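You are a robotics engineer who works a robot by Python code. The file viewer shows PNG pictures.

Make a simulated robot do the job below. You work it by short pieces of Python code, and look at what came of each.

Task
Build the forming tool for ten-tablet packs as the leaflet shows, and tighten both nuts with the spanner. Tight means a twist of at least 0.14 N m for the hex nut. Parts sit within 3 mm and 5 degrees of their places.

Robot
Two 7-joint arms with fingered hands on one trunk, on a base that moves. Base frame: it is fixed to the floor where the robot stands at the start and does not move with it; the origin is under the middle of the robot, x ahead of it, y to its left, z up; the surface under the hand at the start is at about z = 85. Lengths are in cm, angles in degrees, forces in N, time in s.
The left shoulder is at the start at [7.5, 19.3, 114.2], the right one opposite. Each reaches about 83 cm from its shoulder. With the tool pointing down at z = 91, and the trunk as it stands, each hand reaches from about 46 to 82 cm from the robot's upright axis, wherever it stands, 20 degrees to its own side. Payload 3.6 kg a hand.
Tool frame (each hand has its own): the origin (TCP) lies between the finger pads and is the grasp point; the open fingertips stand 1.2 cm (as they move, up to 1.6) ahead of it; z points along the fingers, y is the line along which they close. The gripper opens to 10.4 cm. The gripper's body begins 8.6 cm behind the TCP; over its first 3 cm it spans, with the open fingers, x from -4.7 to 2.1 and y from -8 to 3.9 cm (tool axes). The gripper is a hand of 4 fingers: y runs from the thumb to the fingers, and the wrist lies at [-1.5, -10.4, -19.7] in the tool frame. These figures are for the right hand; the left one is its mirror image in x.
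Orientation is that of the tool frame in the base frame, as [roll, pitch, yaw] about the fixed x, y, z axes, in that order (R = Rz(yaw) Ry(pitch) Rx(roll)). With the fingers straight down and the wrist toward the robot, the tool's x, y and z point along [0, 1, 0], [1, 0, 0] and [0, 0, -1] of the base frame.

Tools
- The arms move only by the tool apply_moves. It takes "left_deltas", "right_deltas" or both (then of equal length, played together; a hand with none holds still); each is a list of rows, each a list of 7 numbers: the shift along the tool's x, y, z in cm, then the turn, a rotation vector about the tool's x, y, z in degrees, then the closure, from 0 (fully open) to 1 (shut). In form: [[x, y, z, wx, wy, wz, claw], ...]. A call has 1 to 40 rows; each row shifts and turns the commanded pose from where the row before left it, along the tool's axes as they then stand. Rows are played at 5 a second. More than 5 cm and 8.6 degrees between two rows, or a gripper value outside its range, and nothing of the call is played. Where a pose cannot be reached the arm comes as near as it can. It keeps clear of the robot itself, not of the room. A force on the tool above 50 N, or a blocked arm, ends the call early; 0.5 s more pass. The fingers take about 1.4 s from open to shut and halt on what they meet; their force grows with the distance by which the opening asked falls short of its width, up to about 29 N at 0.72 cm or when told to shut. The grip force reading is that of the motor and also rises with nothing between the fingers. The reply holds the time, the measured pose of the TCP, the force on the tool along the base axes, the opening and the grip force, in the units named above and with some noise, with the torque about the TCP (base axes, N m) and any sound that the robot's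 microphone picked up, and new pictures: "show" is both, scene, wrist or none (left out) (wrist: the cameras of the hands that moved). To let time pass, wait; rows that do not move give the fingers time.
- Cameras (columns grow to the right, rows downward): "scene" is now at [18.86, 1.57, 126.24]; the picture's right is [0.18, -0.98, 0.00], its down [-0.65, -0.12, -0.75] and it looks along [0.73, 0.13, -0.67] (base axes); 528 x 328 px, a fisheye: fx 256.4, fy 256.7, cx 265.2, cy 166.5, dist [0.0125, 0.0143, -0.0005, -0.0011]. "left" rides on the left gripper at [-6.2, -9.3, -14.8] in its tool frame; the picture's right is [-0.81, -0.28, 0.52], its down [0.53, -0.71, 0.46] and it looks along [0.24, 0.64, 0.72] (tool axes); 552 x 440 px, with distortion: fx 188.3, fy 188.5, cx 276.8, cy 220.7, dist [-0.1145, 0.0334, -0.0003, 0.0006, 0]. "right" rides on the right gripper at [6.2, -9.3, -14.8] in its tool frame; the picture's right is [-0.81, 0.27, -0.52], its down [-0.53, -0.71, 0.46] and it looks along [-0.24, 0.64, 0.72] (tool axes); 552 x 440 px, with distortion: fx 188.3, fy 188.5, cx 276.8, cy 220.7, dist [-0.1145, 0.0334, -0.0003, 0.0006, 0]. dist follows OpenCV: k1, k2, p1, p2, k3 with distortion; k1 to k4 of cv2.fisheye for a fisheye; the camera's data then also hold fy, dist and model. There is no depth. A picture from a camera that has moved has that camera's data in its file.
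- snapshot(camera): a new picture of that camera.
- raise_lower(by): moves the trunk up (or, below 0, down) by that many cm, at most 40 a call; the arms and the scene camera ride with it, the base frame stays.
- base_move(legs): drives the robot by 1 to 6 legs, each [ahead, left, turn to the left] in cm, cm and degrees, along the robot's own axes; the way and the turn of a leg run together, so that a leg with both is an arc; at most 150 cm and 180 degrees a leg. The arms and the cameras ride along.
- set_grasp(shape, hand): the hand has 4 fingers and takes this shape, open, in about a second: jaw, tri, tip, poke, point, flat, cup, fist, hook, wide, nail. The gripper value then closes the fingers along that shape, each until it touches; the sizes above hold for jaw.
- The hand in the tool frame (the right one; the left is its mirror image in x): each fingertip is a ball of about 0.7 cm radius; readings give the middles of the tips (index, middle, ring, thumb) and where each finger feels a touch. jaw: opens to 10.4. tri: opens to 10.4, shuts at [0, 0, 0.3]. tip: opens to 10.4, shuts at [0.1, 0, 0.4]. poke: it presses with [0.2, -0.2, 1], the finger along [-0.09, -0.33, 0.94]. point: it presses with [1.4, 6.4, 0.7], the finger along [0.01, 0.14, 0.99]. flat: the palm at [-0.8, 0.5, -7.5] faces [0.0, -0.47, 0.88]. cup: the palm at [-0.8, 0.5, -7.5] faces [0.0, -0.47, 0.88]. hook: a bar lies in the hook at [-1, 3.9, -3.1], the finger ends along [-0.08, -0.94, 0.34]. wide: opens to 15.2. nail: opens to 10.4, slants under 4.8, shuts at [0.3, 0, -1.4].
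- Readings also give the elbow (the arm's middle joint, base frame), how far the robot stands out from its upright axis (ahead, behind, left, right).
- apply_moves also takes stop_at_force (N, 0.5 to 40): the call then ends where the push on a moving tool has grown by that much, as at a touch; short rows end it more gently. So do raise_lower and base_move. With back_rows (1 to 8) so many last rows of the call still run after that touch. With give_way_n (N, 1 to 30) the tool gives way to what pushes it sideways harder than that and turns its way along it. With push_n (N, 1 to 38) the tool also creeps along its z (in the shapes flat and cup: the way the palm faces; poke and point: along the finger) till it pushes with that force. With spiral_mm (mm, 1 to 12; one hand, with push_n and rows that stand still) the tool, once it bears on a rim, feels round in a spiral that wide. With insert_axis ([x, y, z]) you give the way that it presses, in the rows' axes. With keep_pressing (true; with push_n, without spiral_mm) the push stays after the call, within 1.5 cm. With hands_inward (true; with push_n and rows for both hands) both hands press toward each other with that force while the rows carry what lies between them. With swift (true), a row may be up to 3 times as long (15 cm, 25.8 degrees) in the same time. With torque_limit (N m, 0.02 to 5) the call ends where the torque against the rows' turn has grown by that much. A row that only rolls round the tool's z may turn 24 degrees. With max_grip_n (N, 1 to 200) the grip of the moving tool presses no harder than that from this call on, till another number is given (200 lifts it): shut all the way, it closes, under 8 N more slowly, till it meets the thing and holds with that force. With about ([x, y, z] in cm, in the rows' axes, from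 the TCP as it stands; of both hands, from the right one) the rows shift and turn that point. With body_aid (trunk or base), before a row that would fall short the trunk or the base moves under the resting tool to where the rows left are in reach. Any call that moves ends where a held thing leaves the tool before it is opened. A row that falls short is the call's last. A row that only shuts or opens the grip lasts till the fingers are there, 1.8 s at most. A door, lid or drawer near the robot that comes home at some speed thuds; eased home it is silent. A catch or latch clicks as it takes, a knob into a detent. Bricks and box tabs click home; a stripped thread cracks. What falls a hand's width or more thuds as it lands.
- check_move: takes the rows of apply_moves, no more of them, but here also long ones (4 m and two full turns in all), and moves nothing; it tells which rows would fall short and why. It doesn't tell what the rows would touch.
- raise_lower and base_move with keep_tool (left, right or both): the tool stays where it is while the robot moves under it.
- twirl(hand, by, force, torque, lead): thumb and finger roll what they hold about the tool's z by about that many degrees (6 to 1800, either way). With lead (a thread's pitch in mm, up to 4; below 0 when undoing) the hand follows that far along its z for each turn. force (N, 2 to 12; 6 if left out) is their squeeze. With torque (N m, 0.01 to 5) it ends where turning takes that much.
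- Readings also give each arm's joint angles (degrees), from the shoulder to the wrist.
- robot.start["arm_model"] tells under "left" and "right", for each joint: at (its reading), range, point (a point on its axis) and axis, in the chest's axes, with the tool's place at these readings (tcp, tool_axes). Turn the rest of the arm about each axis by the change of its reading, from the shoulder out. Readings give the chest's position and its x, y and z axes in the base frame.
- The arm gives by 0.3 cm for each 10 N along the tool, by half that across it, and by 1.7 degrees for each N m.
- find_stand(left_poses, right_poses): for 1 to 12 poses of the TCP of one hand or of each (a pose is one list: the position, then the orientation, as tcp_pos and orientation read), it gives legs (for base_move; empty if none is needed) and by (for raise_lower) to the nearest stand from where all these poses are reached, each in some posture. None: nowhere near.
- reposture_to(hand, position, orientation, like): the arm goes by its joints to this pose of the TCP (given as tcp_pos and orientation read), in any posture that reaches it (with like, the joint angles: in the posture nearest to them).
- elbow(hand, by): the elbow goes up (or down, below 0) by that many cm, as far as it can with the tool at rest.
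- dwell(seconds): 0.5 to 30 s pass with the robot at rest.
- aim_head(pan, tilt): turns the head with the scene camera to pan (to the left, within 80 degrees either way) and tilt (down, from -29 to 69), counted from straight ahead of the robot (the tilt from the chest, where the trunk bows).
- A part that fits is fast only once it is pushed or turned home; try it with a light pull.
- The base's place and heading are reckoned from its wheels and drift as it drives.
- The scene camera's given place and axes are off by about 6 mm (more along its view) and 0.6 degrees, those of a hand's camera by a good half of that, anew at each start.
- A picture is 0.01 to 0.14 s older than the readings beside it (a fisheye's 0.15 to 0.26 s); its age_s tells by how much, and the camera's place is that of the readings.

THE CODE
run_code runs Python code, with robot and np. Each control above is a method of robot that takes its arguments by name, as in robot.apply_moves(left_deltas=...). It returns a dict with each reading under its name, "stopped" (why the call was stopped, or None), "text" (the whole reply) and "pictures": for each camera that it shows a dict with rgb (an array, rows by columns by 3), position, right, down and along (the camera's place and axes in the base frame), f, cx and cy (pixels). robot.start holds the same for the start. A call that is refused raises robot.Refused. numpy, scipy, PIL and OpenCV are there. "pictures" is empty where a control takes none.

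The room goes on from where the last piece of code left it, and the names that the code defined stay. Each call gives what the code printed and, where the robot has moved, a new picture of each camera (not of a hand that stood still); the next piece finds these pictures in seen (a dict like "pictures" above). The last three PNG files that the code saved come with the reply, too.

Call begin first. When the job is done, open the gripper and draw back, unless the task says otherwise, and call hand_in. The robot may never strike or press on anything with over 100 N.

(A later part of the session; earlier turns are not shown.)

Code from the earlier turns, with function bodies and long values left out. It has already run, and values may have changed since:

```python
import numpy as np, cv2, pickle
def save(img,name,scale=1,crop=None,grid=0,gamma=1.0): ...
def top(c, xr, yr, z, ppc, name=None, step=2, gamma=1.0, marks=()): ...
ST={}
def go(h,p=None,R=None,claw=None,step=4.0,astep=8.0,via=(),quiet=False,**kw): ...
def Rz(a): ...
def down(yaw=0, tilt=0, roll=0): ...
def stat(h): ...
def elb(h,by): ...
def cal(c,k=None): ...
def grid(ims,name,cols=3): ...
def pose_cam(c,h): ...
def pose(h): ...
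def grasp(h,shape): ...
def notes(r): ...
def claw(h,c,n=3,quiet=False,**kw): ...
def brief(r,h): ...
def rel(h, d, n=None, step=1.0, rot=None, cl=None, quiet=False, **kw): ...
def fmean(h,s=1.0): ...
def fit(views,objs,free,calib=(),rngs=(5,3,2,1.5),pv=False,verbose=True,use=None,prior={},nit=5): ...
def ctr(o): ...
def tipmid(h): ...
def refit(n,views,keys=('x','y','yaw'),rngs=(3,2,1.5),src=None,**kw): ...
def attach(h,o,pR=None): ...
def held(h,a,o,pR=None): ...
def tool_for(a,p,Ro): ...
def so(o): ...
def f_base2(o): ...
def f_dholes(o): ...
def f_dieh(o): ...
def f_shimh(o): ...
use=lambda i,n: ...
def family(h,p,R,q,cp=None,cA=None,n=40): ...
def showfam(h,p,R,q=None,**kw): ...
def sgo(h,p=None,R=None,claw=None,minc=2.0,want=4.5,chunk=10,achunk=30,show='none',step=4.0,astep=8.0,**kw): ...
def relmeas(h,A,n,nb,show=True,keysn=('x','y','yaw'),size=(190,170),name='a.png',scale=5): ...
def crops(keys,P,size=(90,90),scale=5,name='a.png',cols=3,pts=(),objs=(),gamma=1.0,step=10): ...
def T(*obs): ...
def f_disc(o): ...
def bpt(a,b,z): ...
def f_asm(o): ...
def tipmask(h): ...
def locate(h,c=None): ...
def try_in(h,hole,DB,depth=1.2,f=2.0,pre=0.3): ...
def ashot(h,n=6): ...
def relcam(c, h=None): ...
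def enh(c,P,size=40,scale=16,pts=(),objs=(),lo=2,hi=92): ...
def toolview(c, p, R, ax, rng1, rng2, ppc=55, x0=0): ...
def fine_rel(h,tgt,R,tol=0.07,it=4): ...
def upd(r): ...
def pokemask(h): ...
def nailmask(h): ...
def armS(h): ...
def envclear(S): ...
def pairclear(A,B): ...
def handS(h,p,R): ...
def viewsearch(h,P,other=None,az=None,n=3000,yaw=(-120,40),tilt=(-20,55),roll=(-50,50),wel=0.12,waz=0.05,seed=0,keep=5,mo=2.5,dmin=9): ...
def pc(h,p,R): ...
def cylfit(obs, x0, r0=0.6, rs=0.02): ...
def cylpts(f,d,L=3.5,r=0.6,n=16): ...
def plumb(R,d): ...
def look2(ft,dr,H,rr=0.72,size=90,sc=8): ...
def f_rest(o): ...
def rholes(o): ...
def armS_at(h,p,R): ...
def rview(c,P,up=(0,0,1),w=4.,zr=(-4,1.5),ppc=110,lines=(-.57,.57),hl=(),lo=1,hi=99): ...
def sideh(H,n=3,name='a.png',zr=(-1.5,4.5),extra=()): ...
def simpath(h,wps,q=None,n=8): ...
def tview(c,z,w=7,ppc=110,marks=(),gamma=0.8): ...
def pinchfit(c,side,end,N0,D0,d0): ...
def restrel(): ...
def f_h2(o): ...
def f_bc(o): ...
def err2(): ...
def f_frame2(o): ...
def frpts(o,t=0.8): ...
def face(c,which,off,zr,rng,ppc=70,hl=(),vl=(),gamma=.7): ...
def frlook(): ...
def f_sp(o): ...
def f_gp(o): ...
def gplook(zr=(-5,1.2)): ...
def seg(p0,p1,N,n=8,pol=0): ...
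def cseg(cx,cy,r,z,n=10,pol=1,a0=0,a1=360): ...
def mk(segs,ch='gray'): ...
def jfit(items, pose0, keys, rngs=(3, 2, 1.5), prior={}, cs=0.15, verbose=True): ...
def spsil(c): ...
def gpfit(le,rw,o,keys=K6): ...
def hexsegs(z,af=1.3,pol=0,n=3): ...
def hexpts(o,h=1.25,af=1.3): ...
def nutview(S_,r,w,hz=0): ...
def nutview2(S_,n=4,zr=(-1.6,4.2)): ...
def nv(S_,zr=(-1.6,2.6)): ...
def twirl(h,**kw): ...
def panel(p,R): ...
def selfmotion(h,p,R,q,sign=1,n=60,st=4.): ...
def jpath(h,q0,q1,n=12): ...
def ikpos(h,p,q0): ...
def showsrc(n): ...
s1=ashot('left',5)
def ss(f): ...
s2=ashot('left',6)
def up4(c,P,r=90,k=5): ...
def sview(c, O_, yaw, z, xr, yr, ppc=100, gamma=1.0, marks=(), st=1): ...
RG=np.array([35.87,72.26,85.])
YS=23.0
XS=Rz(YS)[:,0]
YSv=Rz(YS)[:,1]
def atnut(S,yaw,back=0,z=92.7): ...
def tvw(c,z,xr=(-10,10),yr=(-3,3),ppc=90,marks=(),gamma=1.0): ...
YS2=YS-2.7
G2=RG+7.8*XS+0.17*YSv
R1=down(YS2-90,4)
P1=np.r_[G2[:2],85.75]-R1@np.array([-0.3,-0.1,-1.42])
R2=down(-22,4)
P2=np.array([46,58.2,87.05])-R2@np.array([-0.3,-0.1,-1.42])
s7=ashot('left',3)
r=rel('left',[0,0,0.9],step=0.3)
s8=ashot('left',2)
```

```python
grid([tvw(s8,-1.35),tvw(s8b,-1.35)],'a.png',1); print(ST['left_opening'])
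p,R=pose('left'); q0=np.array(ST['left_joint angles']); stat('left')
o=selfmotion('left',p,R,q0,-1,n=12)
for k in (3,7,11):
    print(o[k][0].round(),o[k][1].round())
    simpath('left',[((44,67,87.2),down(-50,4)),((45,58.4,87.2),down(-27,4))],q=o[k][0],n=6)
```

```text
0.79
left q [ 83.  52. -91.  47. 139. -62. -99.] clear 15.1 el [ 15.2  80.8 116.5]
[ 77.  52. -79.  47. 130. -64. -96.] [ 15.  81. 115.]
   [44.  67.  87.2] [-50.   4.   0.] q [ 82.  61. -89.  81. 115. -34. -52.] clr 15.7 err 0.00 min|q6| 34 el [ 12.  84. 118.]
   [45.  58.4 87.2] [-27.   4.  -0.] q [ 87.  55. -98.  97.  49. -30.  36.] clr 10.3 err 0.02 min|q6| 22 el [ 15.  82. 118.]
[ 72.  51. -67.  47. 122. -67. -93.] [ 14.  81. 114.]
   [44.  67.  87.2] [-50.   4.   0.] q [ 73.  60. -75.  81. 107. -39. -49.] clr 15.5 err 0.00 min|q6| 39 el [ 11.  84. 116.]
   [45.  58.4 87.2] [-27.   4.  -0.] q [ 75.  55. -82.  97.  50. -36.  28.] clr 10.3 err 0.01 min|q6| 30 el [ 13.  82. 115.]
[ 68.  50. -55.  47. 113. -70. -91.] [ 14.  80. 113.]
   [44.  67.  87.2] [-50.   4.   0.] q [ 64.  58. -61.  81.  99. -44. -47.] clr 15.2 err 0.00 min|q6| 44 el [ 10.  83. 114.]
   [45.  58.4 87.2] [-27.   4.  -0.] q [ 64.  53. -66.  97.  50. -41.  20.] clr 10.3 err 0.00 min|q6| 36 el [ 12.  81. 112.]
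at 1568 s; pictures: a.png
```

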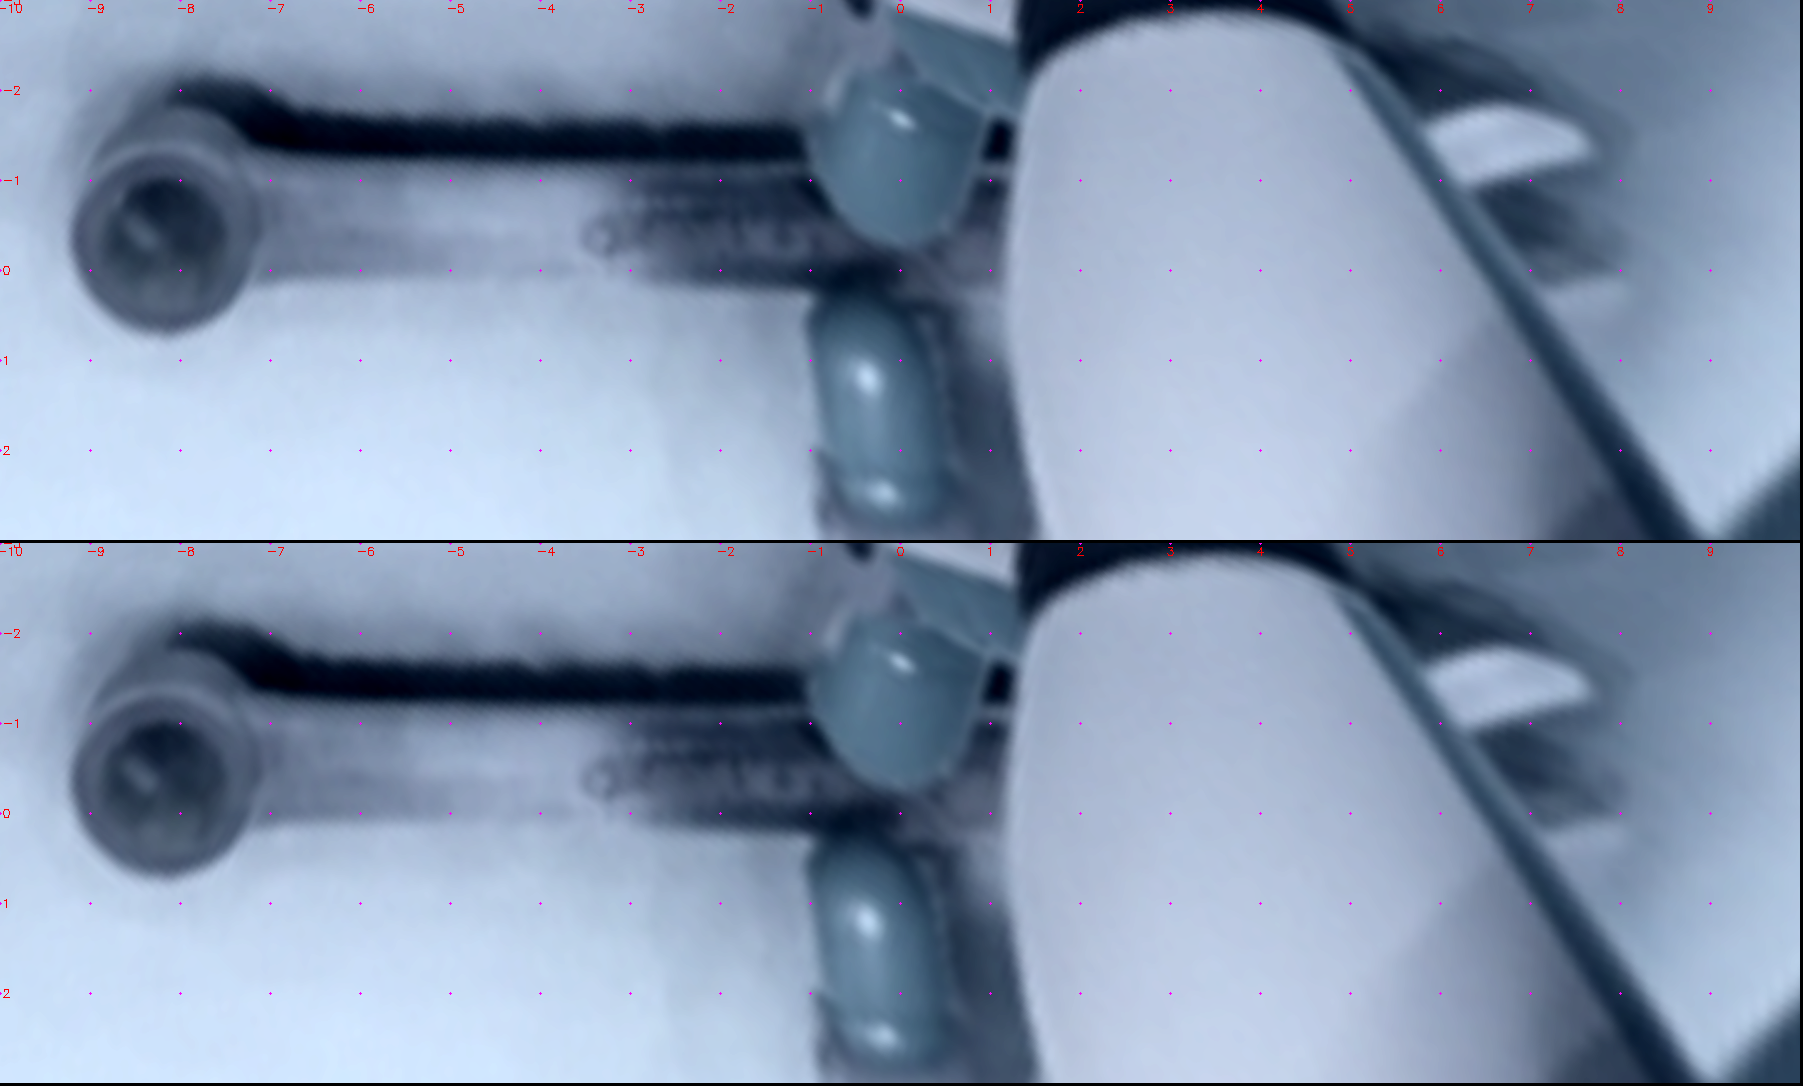

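```python
rel('left',[0,0,2.0],step=0.4,quiet=True)
elb('left',-2)
go('left',(44,67,87.1),down(-50,4),step=0.9,astep=2.5,quiet=True,stop_at_force=None) if False else go('left',(44,67,87.1),down(-50,4),step=0.9,astep=2.5,quiet=True)
print(pose('left')[0],ST['left_opening']); stat('left')
R2=down(-26,4); P2=np.array([45,58.2,0])-R2@np.array([-0.3,-0.1,0]); P2[2]=87.0
r=go('left',P2,R2,step=0.9,astep=2.5); stat('left')
s10=ashot('left',2)
grid([tvw(s8b,-1.35),tvw(s10,-1.35)],'a.png',1)
```

```text
left q [ 78.  54. -76.  50. 127. -65. -92.] clear 15.6 el [ 14.1  81.6 116.2]
[43.94 67.03 87.24] 0.79
left q [ 79.  60. -85.  80. 114. -35. -52.] clear 17.3 el [ 11.9  83.7 117.6]
t 1575.0 left p [45.53 58.45 86.88] ytr [-25.9   3.8  -0. ] F [-0.4 -0.8 -0.7] T [ 0.01  0.01 -0.01] op 0.78 gf 5.0 clr 10.6  ['left_touch: [[-0.21, 0.45, -0.97], -, -, [-0.36, -0.72, -0.88]]']
left q [ 82.  54. -91.  96.  49. -32.  34.] clear 10.6 el [ 14.4  81.8 117. ]
at 1575 s; pictures: scene, left, a.png
```

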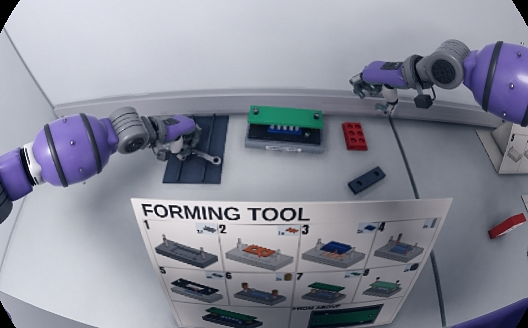

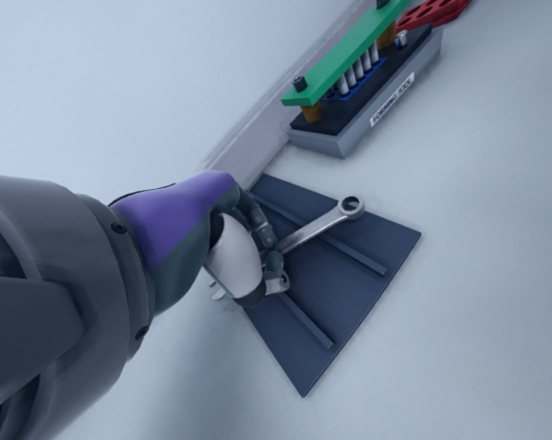

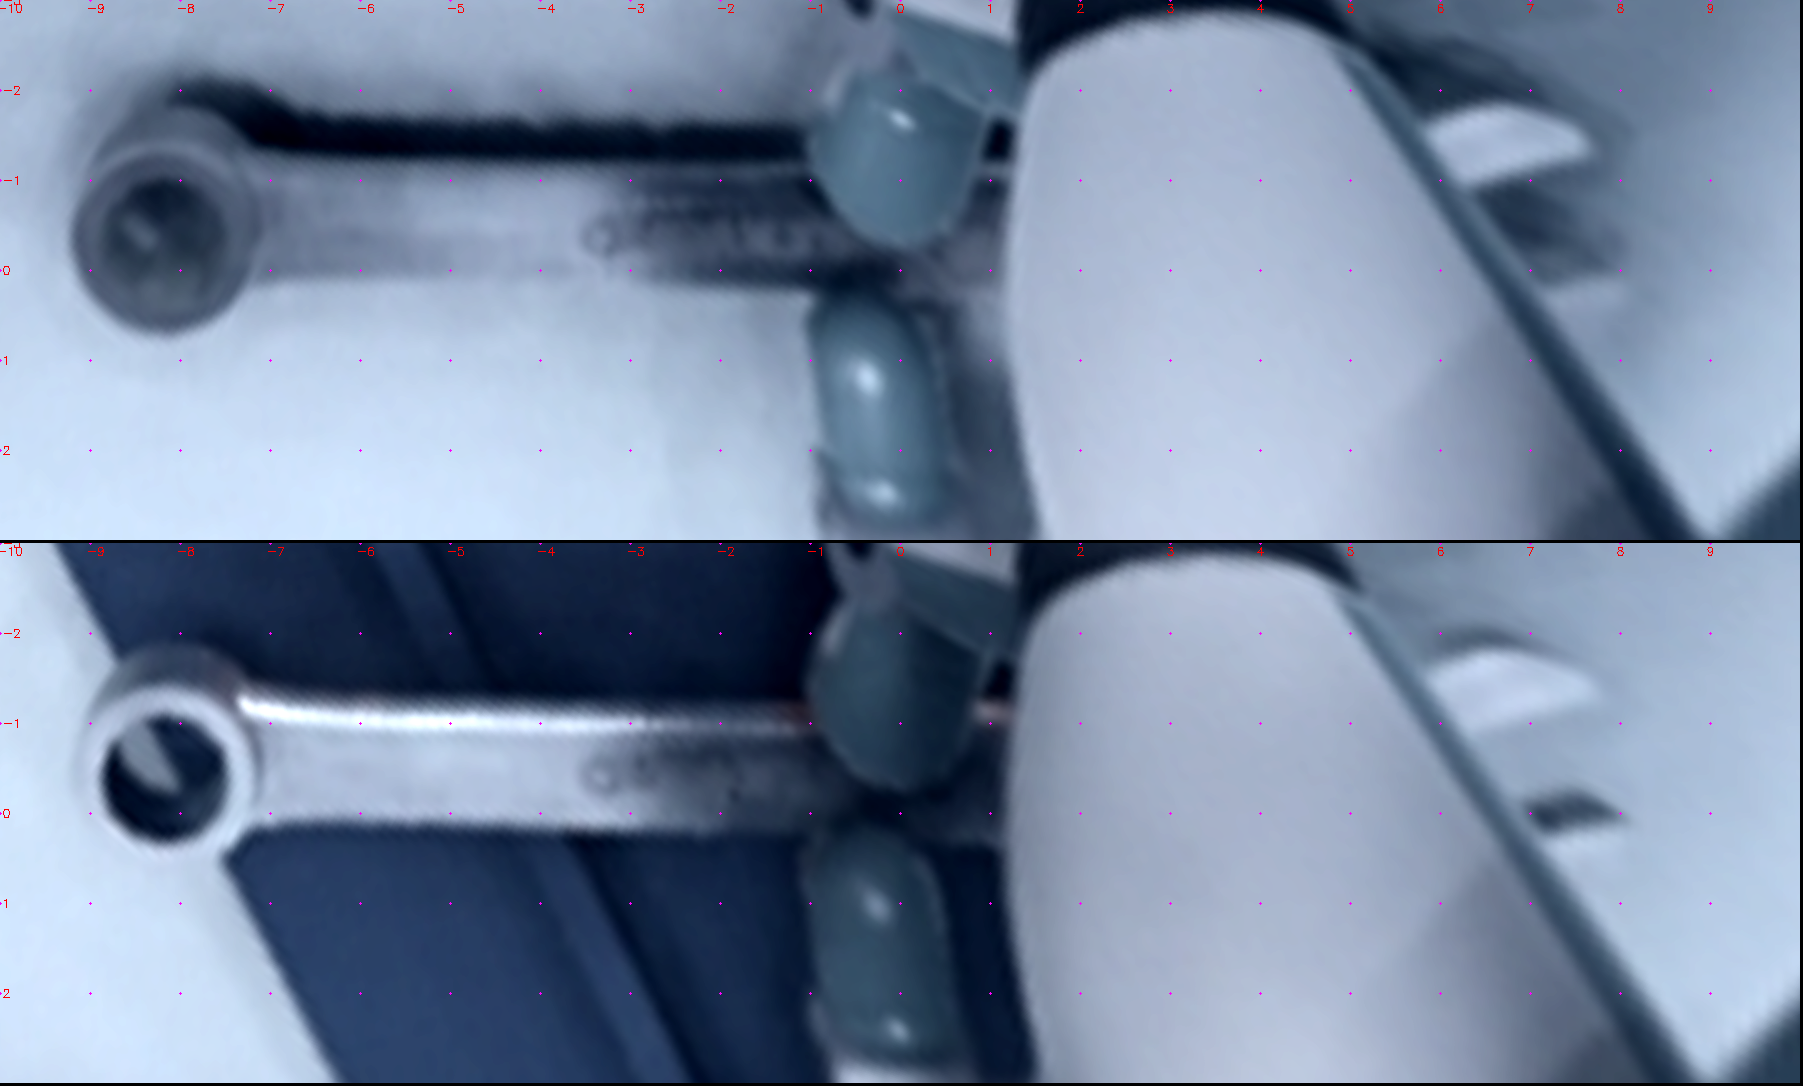

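```python
r=rel('left',[0,-0.25,-0.7],step=0.25,stop_at_force=3,quiet=True)
r=rel('left',[0,0,-0.7],step=0.08,stop_at_force=2.5)
print(fmean('left',0.6))
r=claw('left',0.78,n=4)
r=rel('left',[0,0,3.5],step=0.5,stop_at_force=4)
upd(robot.dwell(seconds=.5)); s11=ashot('left',4)
save(top(cal(s11),(37,53),(47,69),87.0,50),'a.png')
```

```text
t 1578.0 left p [45.45 58.15 85.69] ytr [-26.2   3.7  -0.2] F [0.9 0.3 0.5] T [0.01 0.   0.01] op 0.79 gf 4.7 clr 10.6 STOP: stopped in row 7 (left hand): the force on the tool changed by as much as was asked; the commanded pose now lies on the row's line, as far along as the tool got ['left_touch: [[-0.22, 0.53, -0.98], -, -, [-0.34, -0.8, -1.09]]', "stopped in row 7 (left hand): the force on the tool changed by as much as was asked; the commanded pose now lies on the row's line, as far along as the tool got"]
(array([-0.03,  0.73,  1.  ]), array([-0.05,  0.02,  0.  ]))
left claw 0.78 op 2.27 gf 0.0 tips [[-0.27, 1.85, -1.34], [0.79, -0.43, -4.84], [2.52, -0.65, -5.58], [-0.3, -2.03, -1.48]] F [-0.2 -0.2 -0.3] ['left_mean force: [-0.09, -0.2, 0.4]', 'right_mean force: [0.08, 0.22, -0.23]']
t 1582.2 left p [45.28 58.14 89.24] ytr [-26.1   3.8  -0.1] F [-0.1  0.3  0.3] T [ 0.01 -0.01 -0.01] op 2.27 gf 0.1 clr 10.9  []
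at 1583 s; pictures: scene, left, a.png
```

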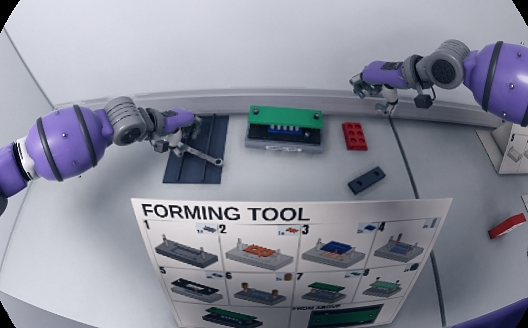

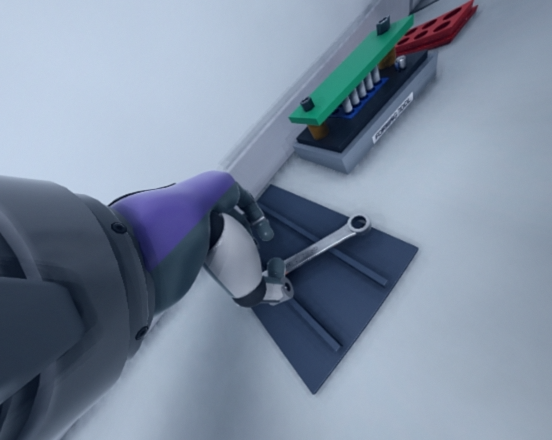

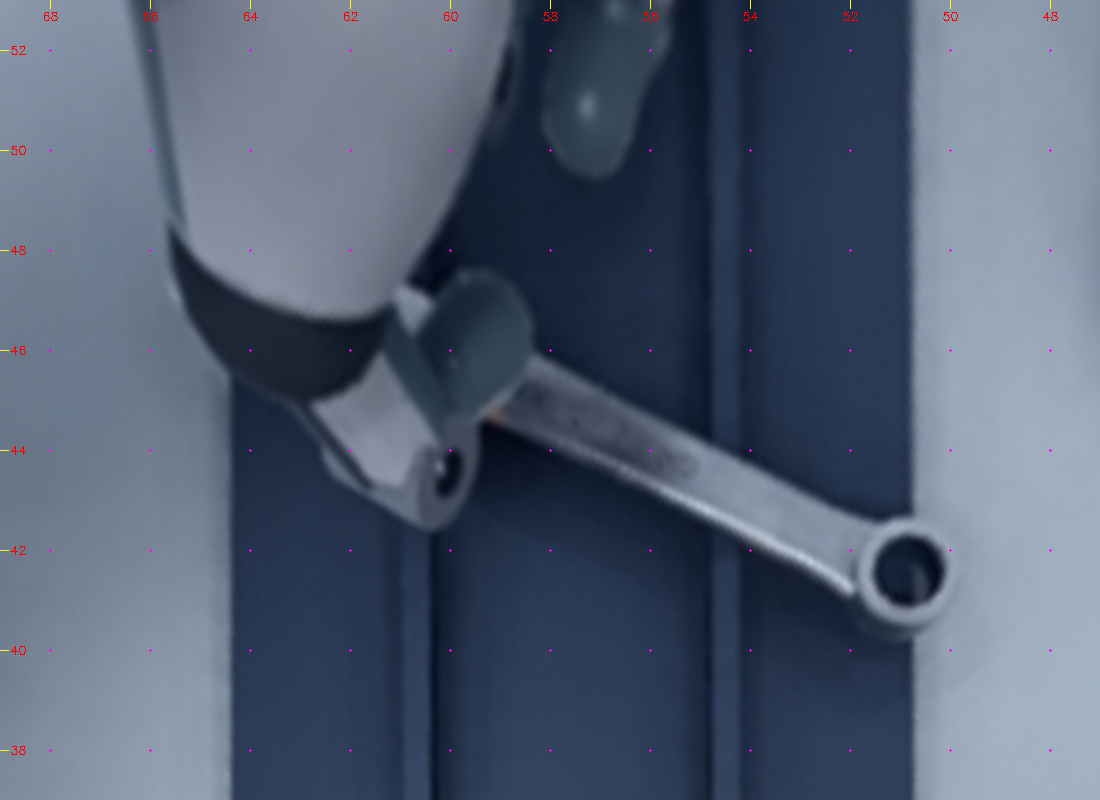

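```python
sgo('left',(46,59,94),down(-30,4))
grasp('left','tri')
for c_ in (0.7,0.8,0.87): claw('left',c_,n=4,max_grip_n=6)
claw('left',0.72,n=3)
sgo('left',(50,62,93),down(-35,8,10)); upd(robot.dwell(seconds=.5)); s12=ashot('left',4)
RG2=np.array([41.45,50.9,85]); YR=62.5
grid([sview(c,RG2,YR,86.95,(-2,18),(-2.5,2.5),90) for c in (s11,s12)],'a.png',1)
```

```text
left at [46.04 59.07 93.88] [-30.    3.9  -0. ] q [ 90.  58. -90. 100.  64. -38.  20.] clear 12.3 op 2.27 F [-0.1 -0.3 -0.3]
left claw 0.7 op 3.16 gf 0.1 tips [[-0.99, 2.25, 0.43], [0.83, 2.16, 0.45], [2.49, -0.76, -5.55], [-0.02, -2.29, 0.28]] F [ 0.2 -0.3  0.6] ['left_mean force: [0.19, -0.07, 0.03]', 'right_mean force: [0.08, -0.07, 0.13]']
left claw 0.8 op 2.06 gf 0.1 tips [[-0.99, 1.69, 0.36], [0.87, 1.79, 0.34], [2.49, -0.76, -5.55], [0.04, -1.9, 0.3]] F [0.9 0.8 0. ] ['left_mean force: [0.07, 0.01, 0.09]', 'right_mean force: [-0.06, 0.02, -0.1]']
left claw 0.87 op 1.33 gf 0.1 tips [[-0.97, 1.46, 0.43], [0.84, 1.45, 0.49], [2.49, -0.76, -5.55], [0.06, -1.53, 0.29]] F [ 0.2 -0.6  0.6] ['left_mean force: [-0.01, 0.08, -0.2]', 'right_mean force: [-0.02, -0.12, -0.08]']
left claw 0.72 op 2.9 gf 0.0 tips [[-0.8, 2.2, 0.38], [0.89, 2.26, 0.44], [2.49, -0.76, -5.55], [-0.02, -2.37, 0.36]] F [ 0.1 -0.6 -0.6] ['left_mean force: [0.13, -0.17, -0.05]', 'right_mean force: [-0.1, 0.03, 0.44]']
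left at [50.03 61.92 92.96] [-35.1   8.2  10. ] q [ 90.  56. -92.  93.  58. -30.  14.] clear 14.5 op 2.91 F [ 0.5 -0.   0.6]
at 1592 s; pictures: scene, left, a.png
```

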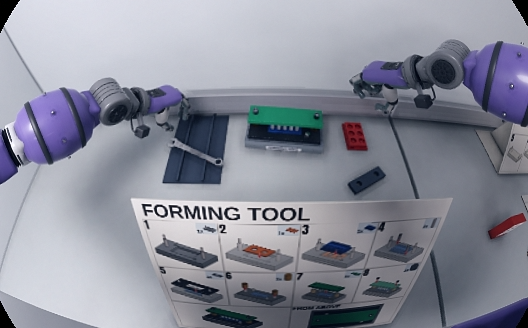

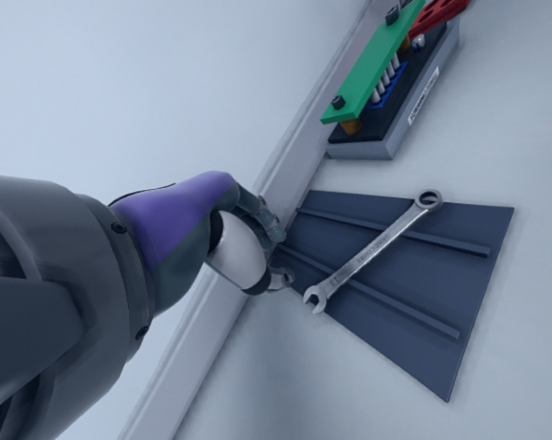

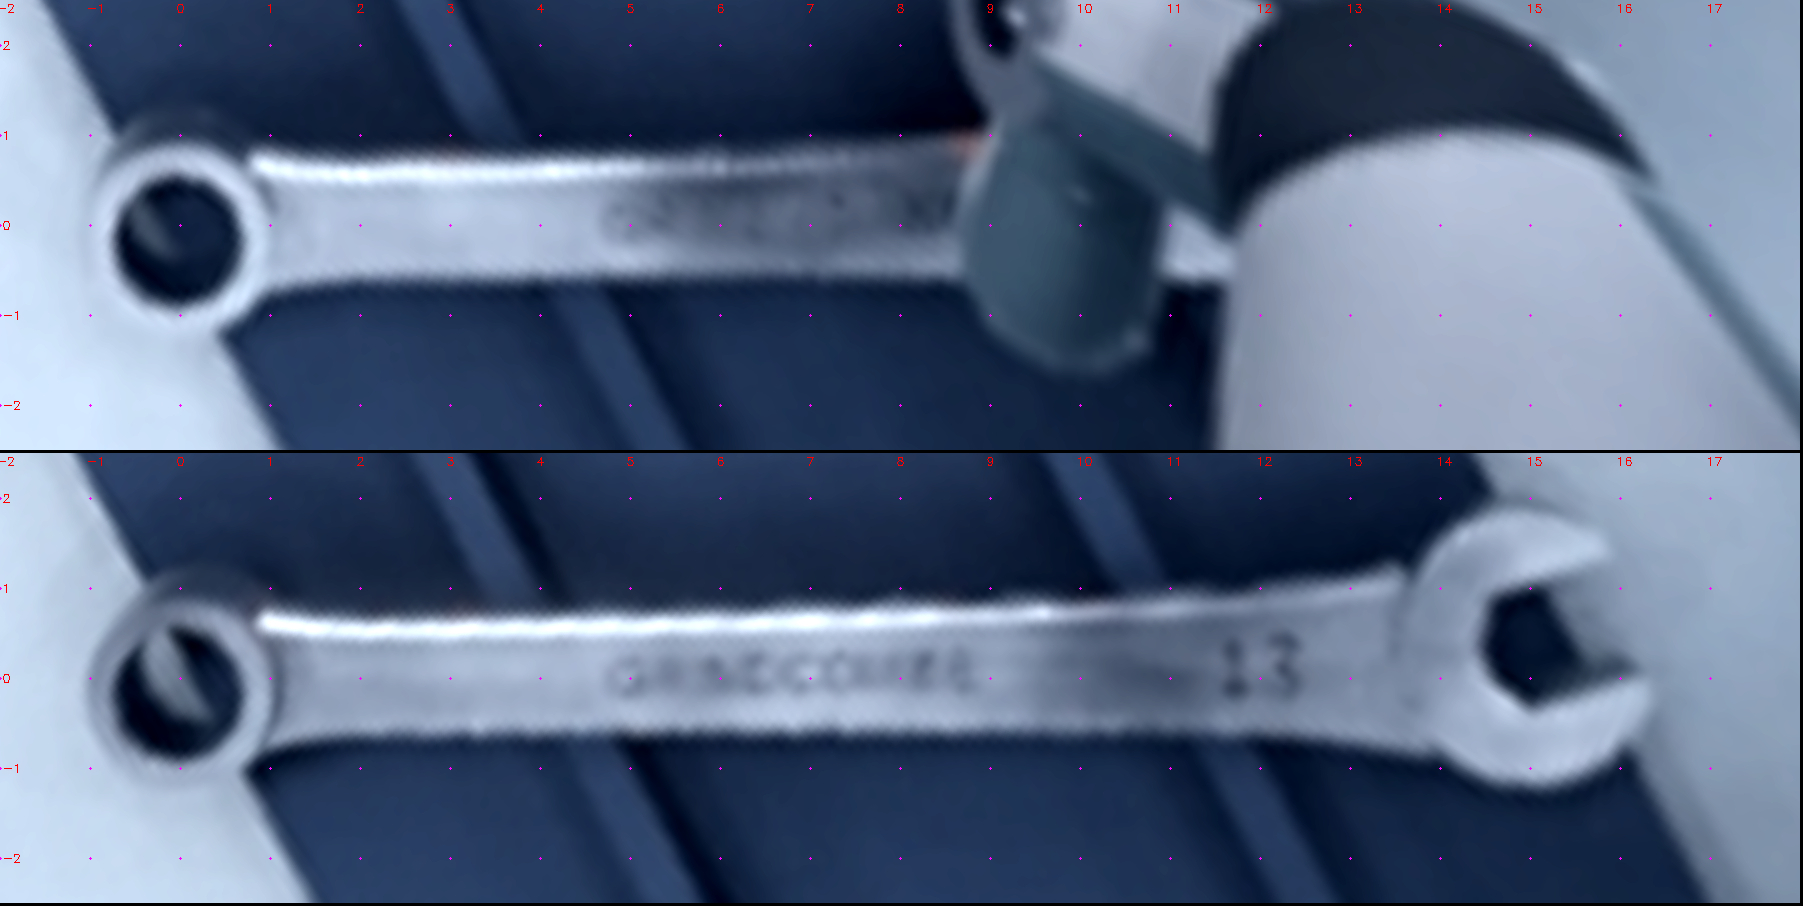

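```python
YR=63.2; XR=Rz(YR)[:,0]; YRv=Rz(YR)[:,1]
G3=RG2+7.6*XR+0.0*YRv; R3=down(YR-90,2)
P3=np.r_[G3[:2],86.68]-R3@np.array([0,-0.03,0.36]); print(P3)
claw('left',0.76,quiet=True)
sgo('left',P3+[0,0,4],R3); sgo('left',P3+[0,0,1.7],R3)
upd(robot.dwell(seconds=.5)); s13=ashot('left',3); p,R=pose('left'); print(p-P3)
save(tvw(s13,p[2]-86.92,marks=[(0,0)]),'a.png')
```

```text
[44.89 57.68 87.04]
left at [44.8  57.56 91.14] [-26.6   1.8   0.3] q [ 86.  56. -89. 102.  54. -41.  32.] clear 10.9 op 2.51 F [ 0.3 -0.   0.6]
left at [44.97 57.73 88.87] [-27.    2.   -0.1] q [ 84.  54. -90.  98.  53. -37.  30.] clear 10.9 op 2.51 F [ 0.1  0.1 -1.1]
[0.06 0.05 1.83]
at 1595 s; pictures: scene, left, a.png
```

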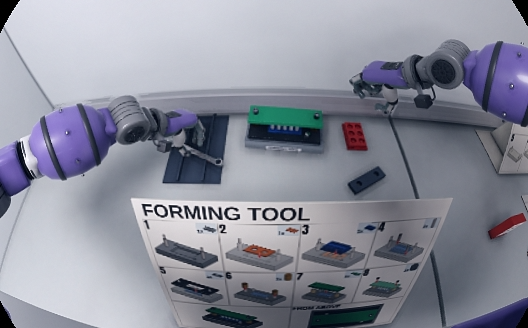

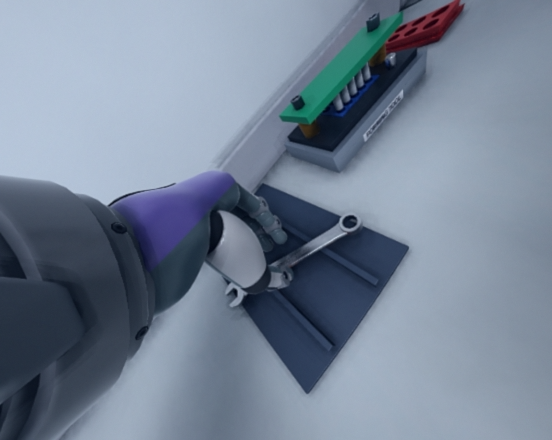

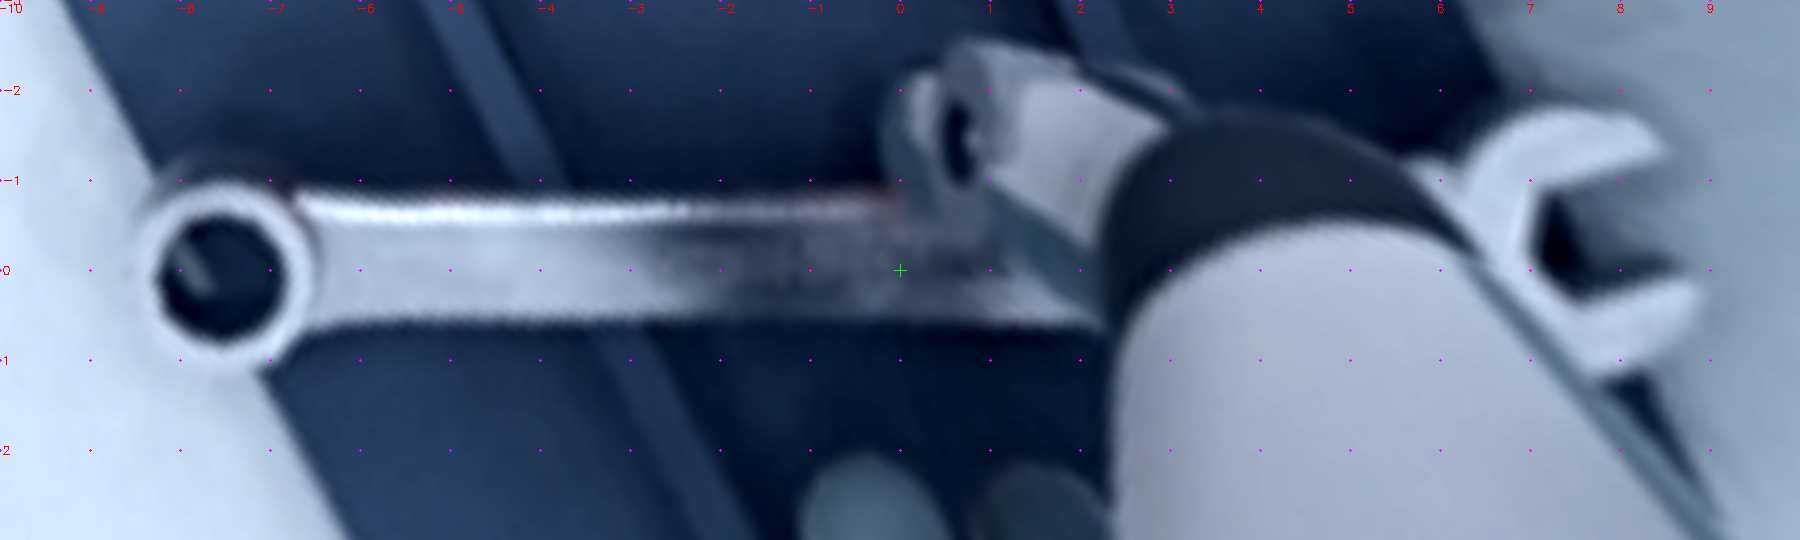

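```python
r=rel('left',P3-pose('left')[0],step=0.2,stop_at_force=3)
upd(robot.dwell(seconds=.5)); print(pose('left')[0]-P3); s14=ashot('left',2)
r=claw('left',1.0,n=6,max_grip_n=5); s15=ashot('left',2)
grid([tvw(s14,0.1),tvw(s15,0.1)],'a.png',1)
```

```text
t 1597.5 left p [44.95 57.66 87.07] ytr [-27.1   2.   -0.3] F [0.2 0.3 0. ] T [ 0.   -0.01 -0.01] op 2.51 gf 0.1 clr 10.6  []
[ 0.05 -0.01  0.02]
left claw 1.0 op 0.75 gf 4.6 tips [[-0.84, 0.93, 0.44], [0.9, 1.11, 0.45], [2.51, -0.62, -6.42], [-0.02, -1.45, 0.32]] F [-0.2 -0.2  0.3] ['left_mean force: [0.11, 0.11, 0.39]', 'left_touch: [[-0.89, 0.41, 0.41], [0.9, 0.45, 0.39], -, [0.04, -0.94, 0.29]]', 'right_mean force: [0.15, 0.03, 0.09]']
at 1600 s; pictures: scene, left, a.png
```

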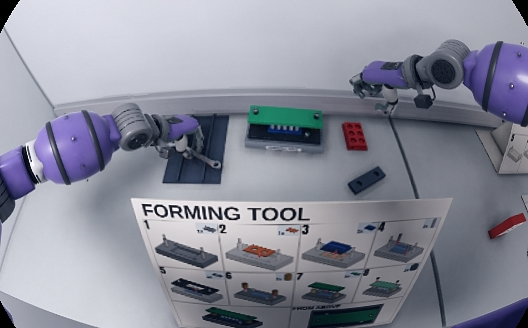

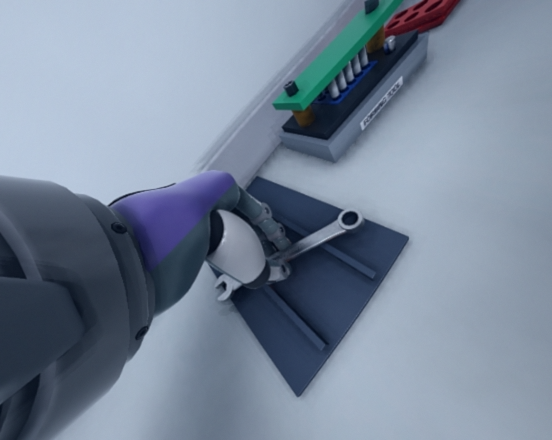

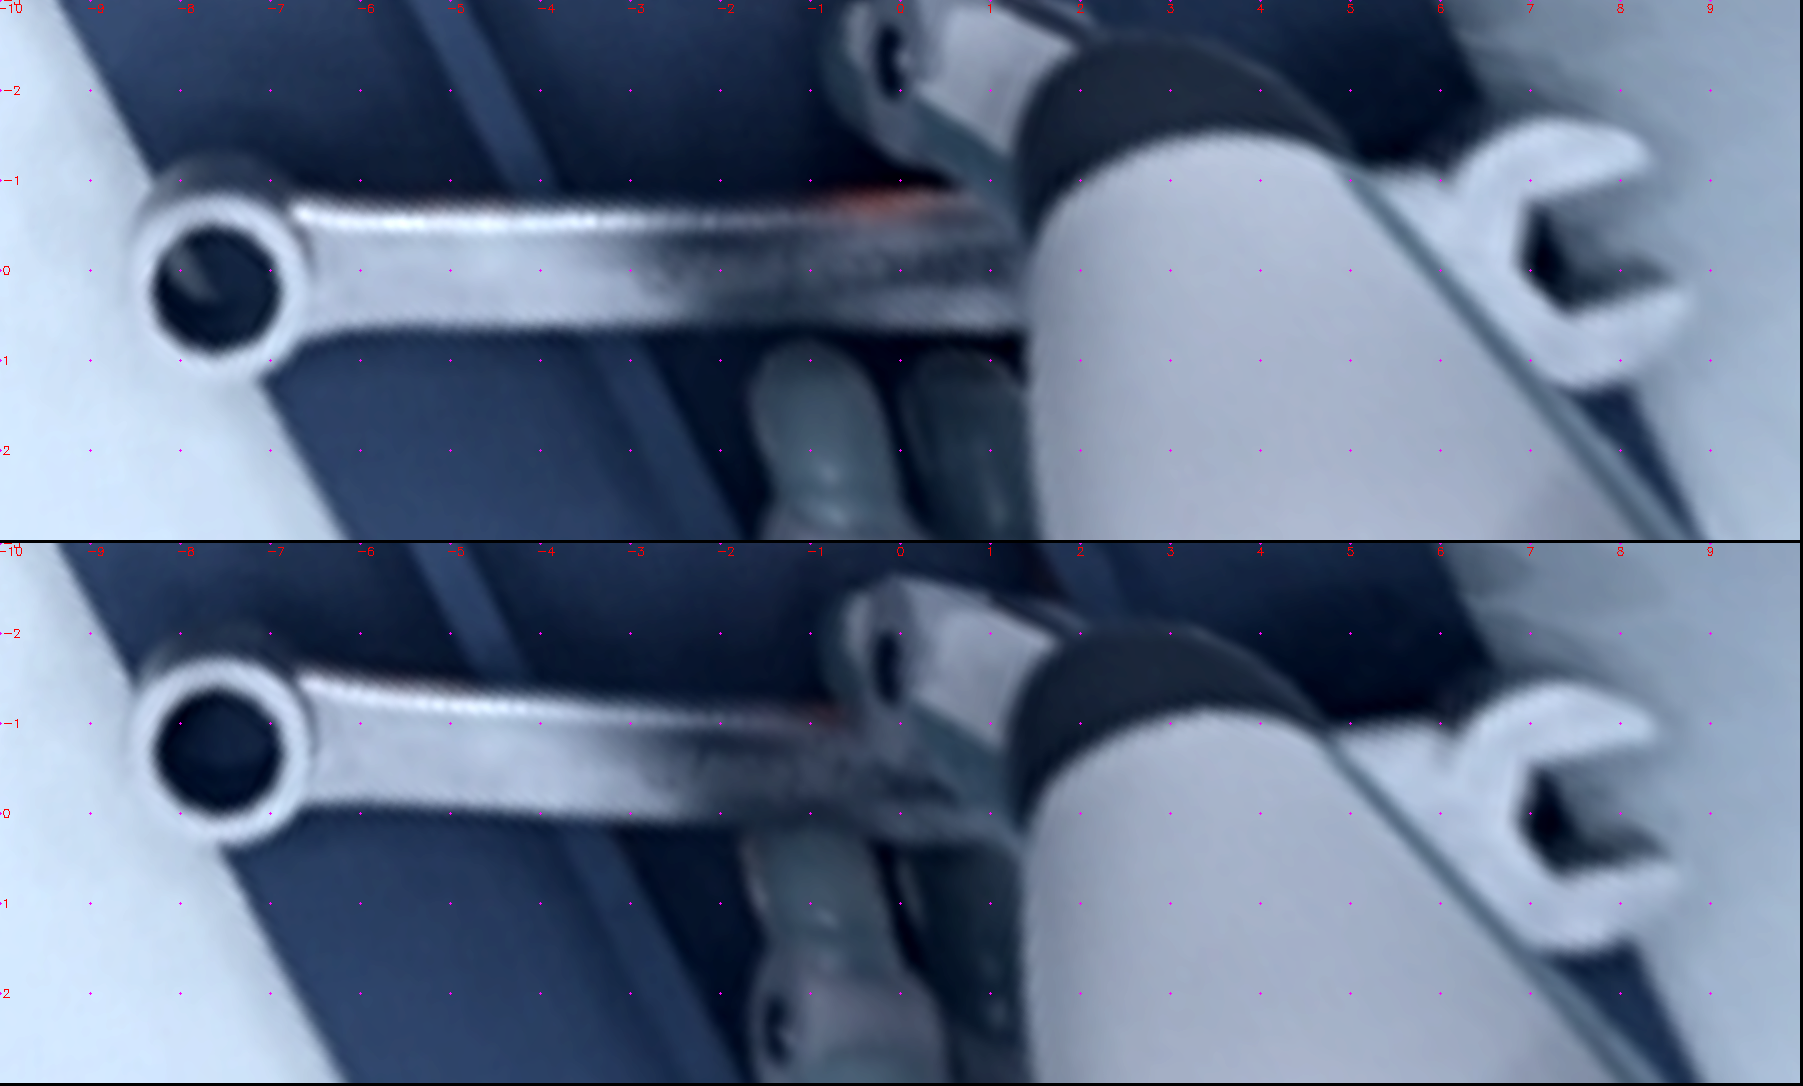

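```python
r=claw('left',1.0,n=6,max_grip_n=10)
r=rel('left',[0,0,1.0],step=0.25); s16=ashot('left',2)
r=upd(robot.dwell(seconds=2.0)); print(r['left_opening'],r['left_grip_force'],r['left_fingertips'],notes(r)); s17=ashot('left',2)
grid([tvw(s15,0.1),tvw(s16,0.1),tvw(s17,0.1)],'a.png',1)
```

```text
left claw 1.0 op 0.72 gf 10.1 tips [[-0.88, 0.86, 0.52], [0.9, 0.97, 0.37], [2.46, -0.45, -6.53], [-0.01, -1.37, 0.22]] F [0.  0.5 0.7] ['left_mean force: [0.08, -0.01, 0.2]', 'left_touch: [[-0.9, 0.38, 0.48], [1.04, 0.52, 0.36], -, [-0.08, -0.86, 0.36]]', 'right_mean force: [0.09, 0.17, -0.05]']
t 1602.6 left p [44.94 57.66 88.1 ] ytr [-27.1   2.1  -0.1] F [0.3 0.4 0.4] T [-0.02  0.    0.02] op 0.71 gf 10.2 clr 10.7  ['left_touch: [[-0.87, 0.4, 0.37], [1.04, 0.48, 0.46], -, [-0.15, -0.84, 0.34]]']
0.71 10.1 [[-0.88, 0.86, 0.52], [0.9, 0.97, 0.37], [2.46, -0.45, -6.53], [-0.01, -1.37, 0.22]] ['left_mean force: [0.0, -0.04, -0.79]', 'left_touch: [[-0.88, 0.41, 0.48], [0.95, 0.52, 0.43], -, [-0.05, -0.83, 0.34]]', 'right_mean force: [0.09, -0.02, 0.02]']
at 1605 s; pictures: scene, left, a.png
```

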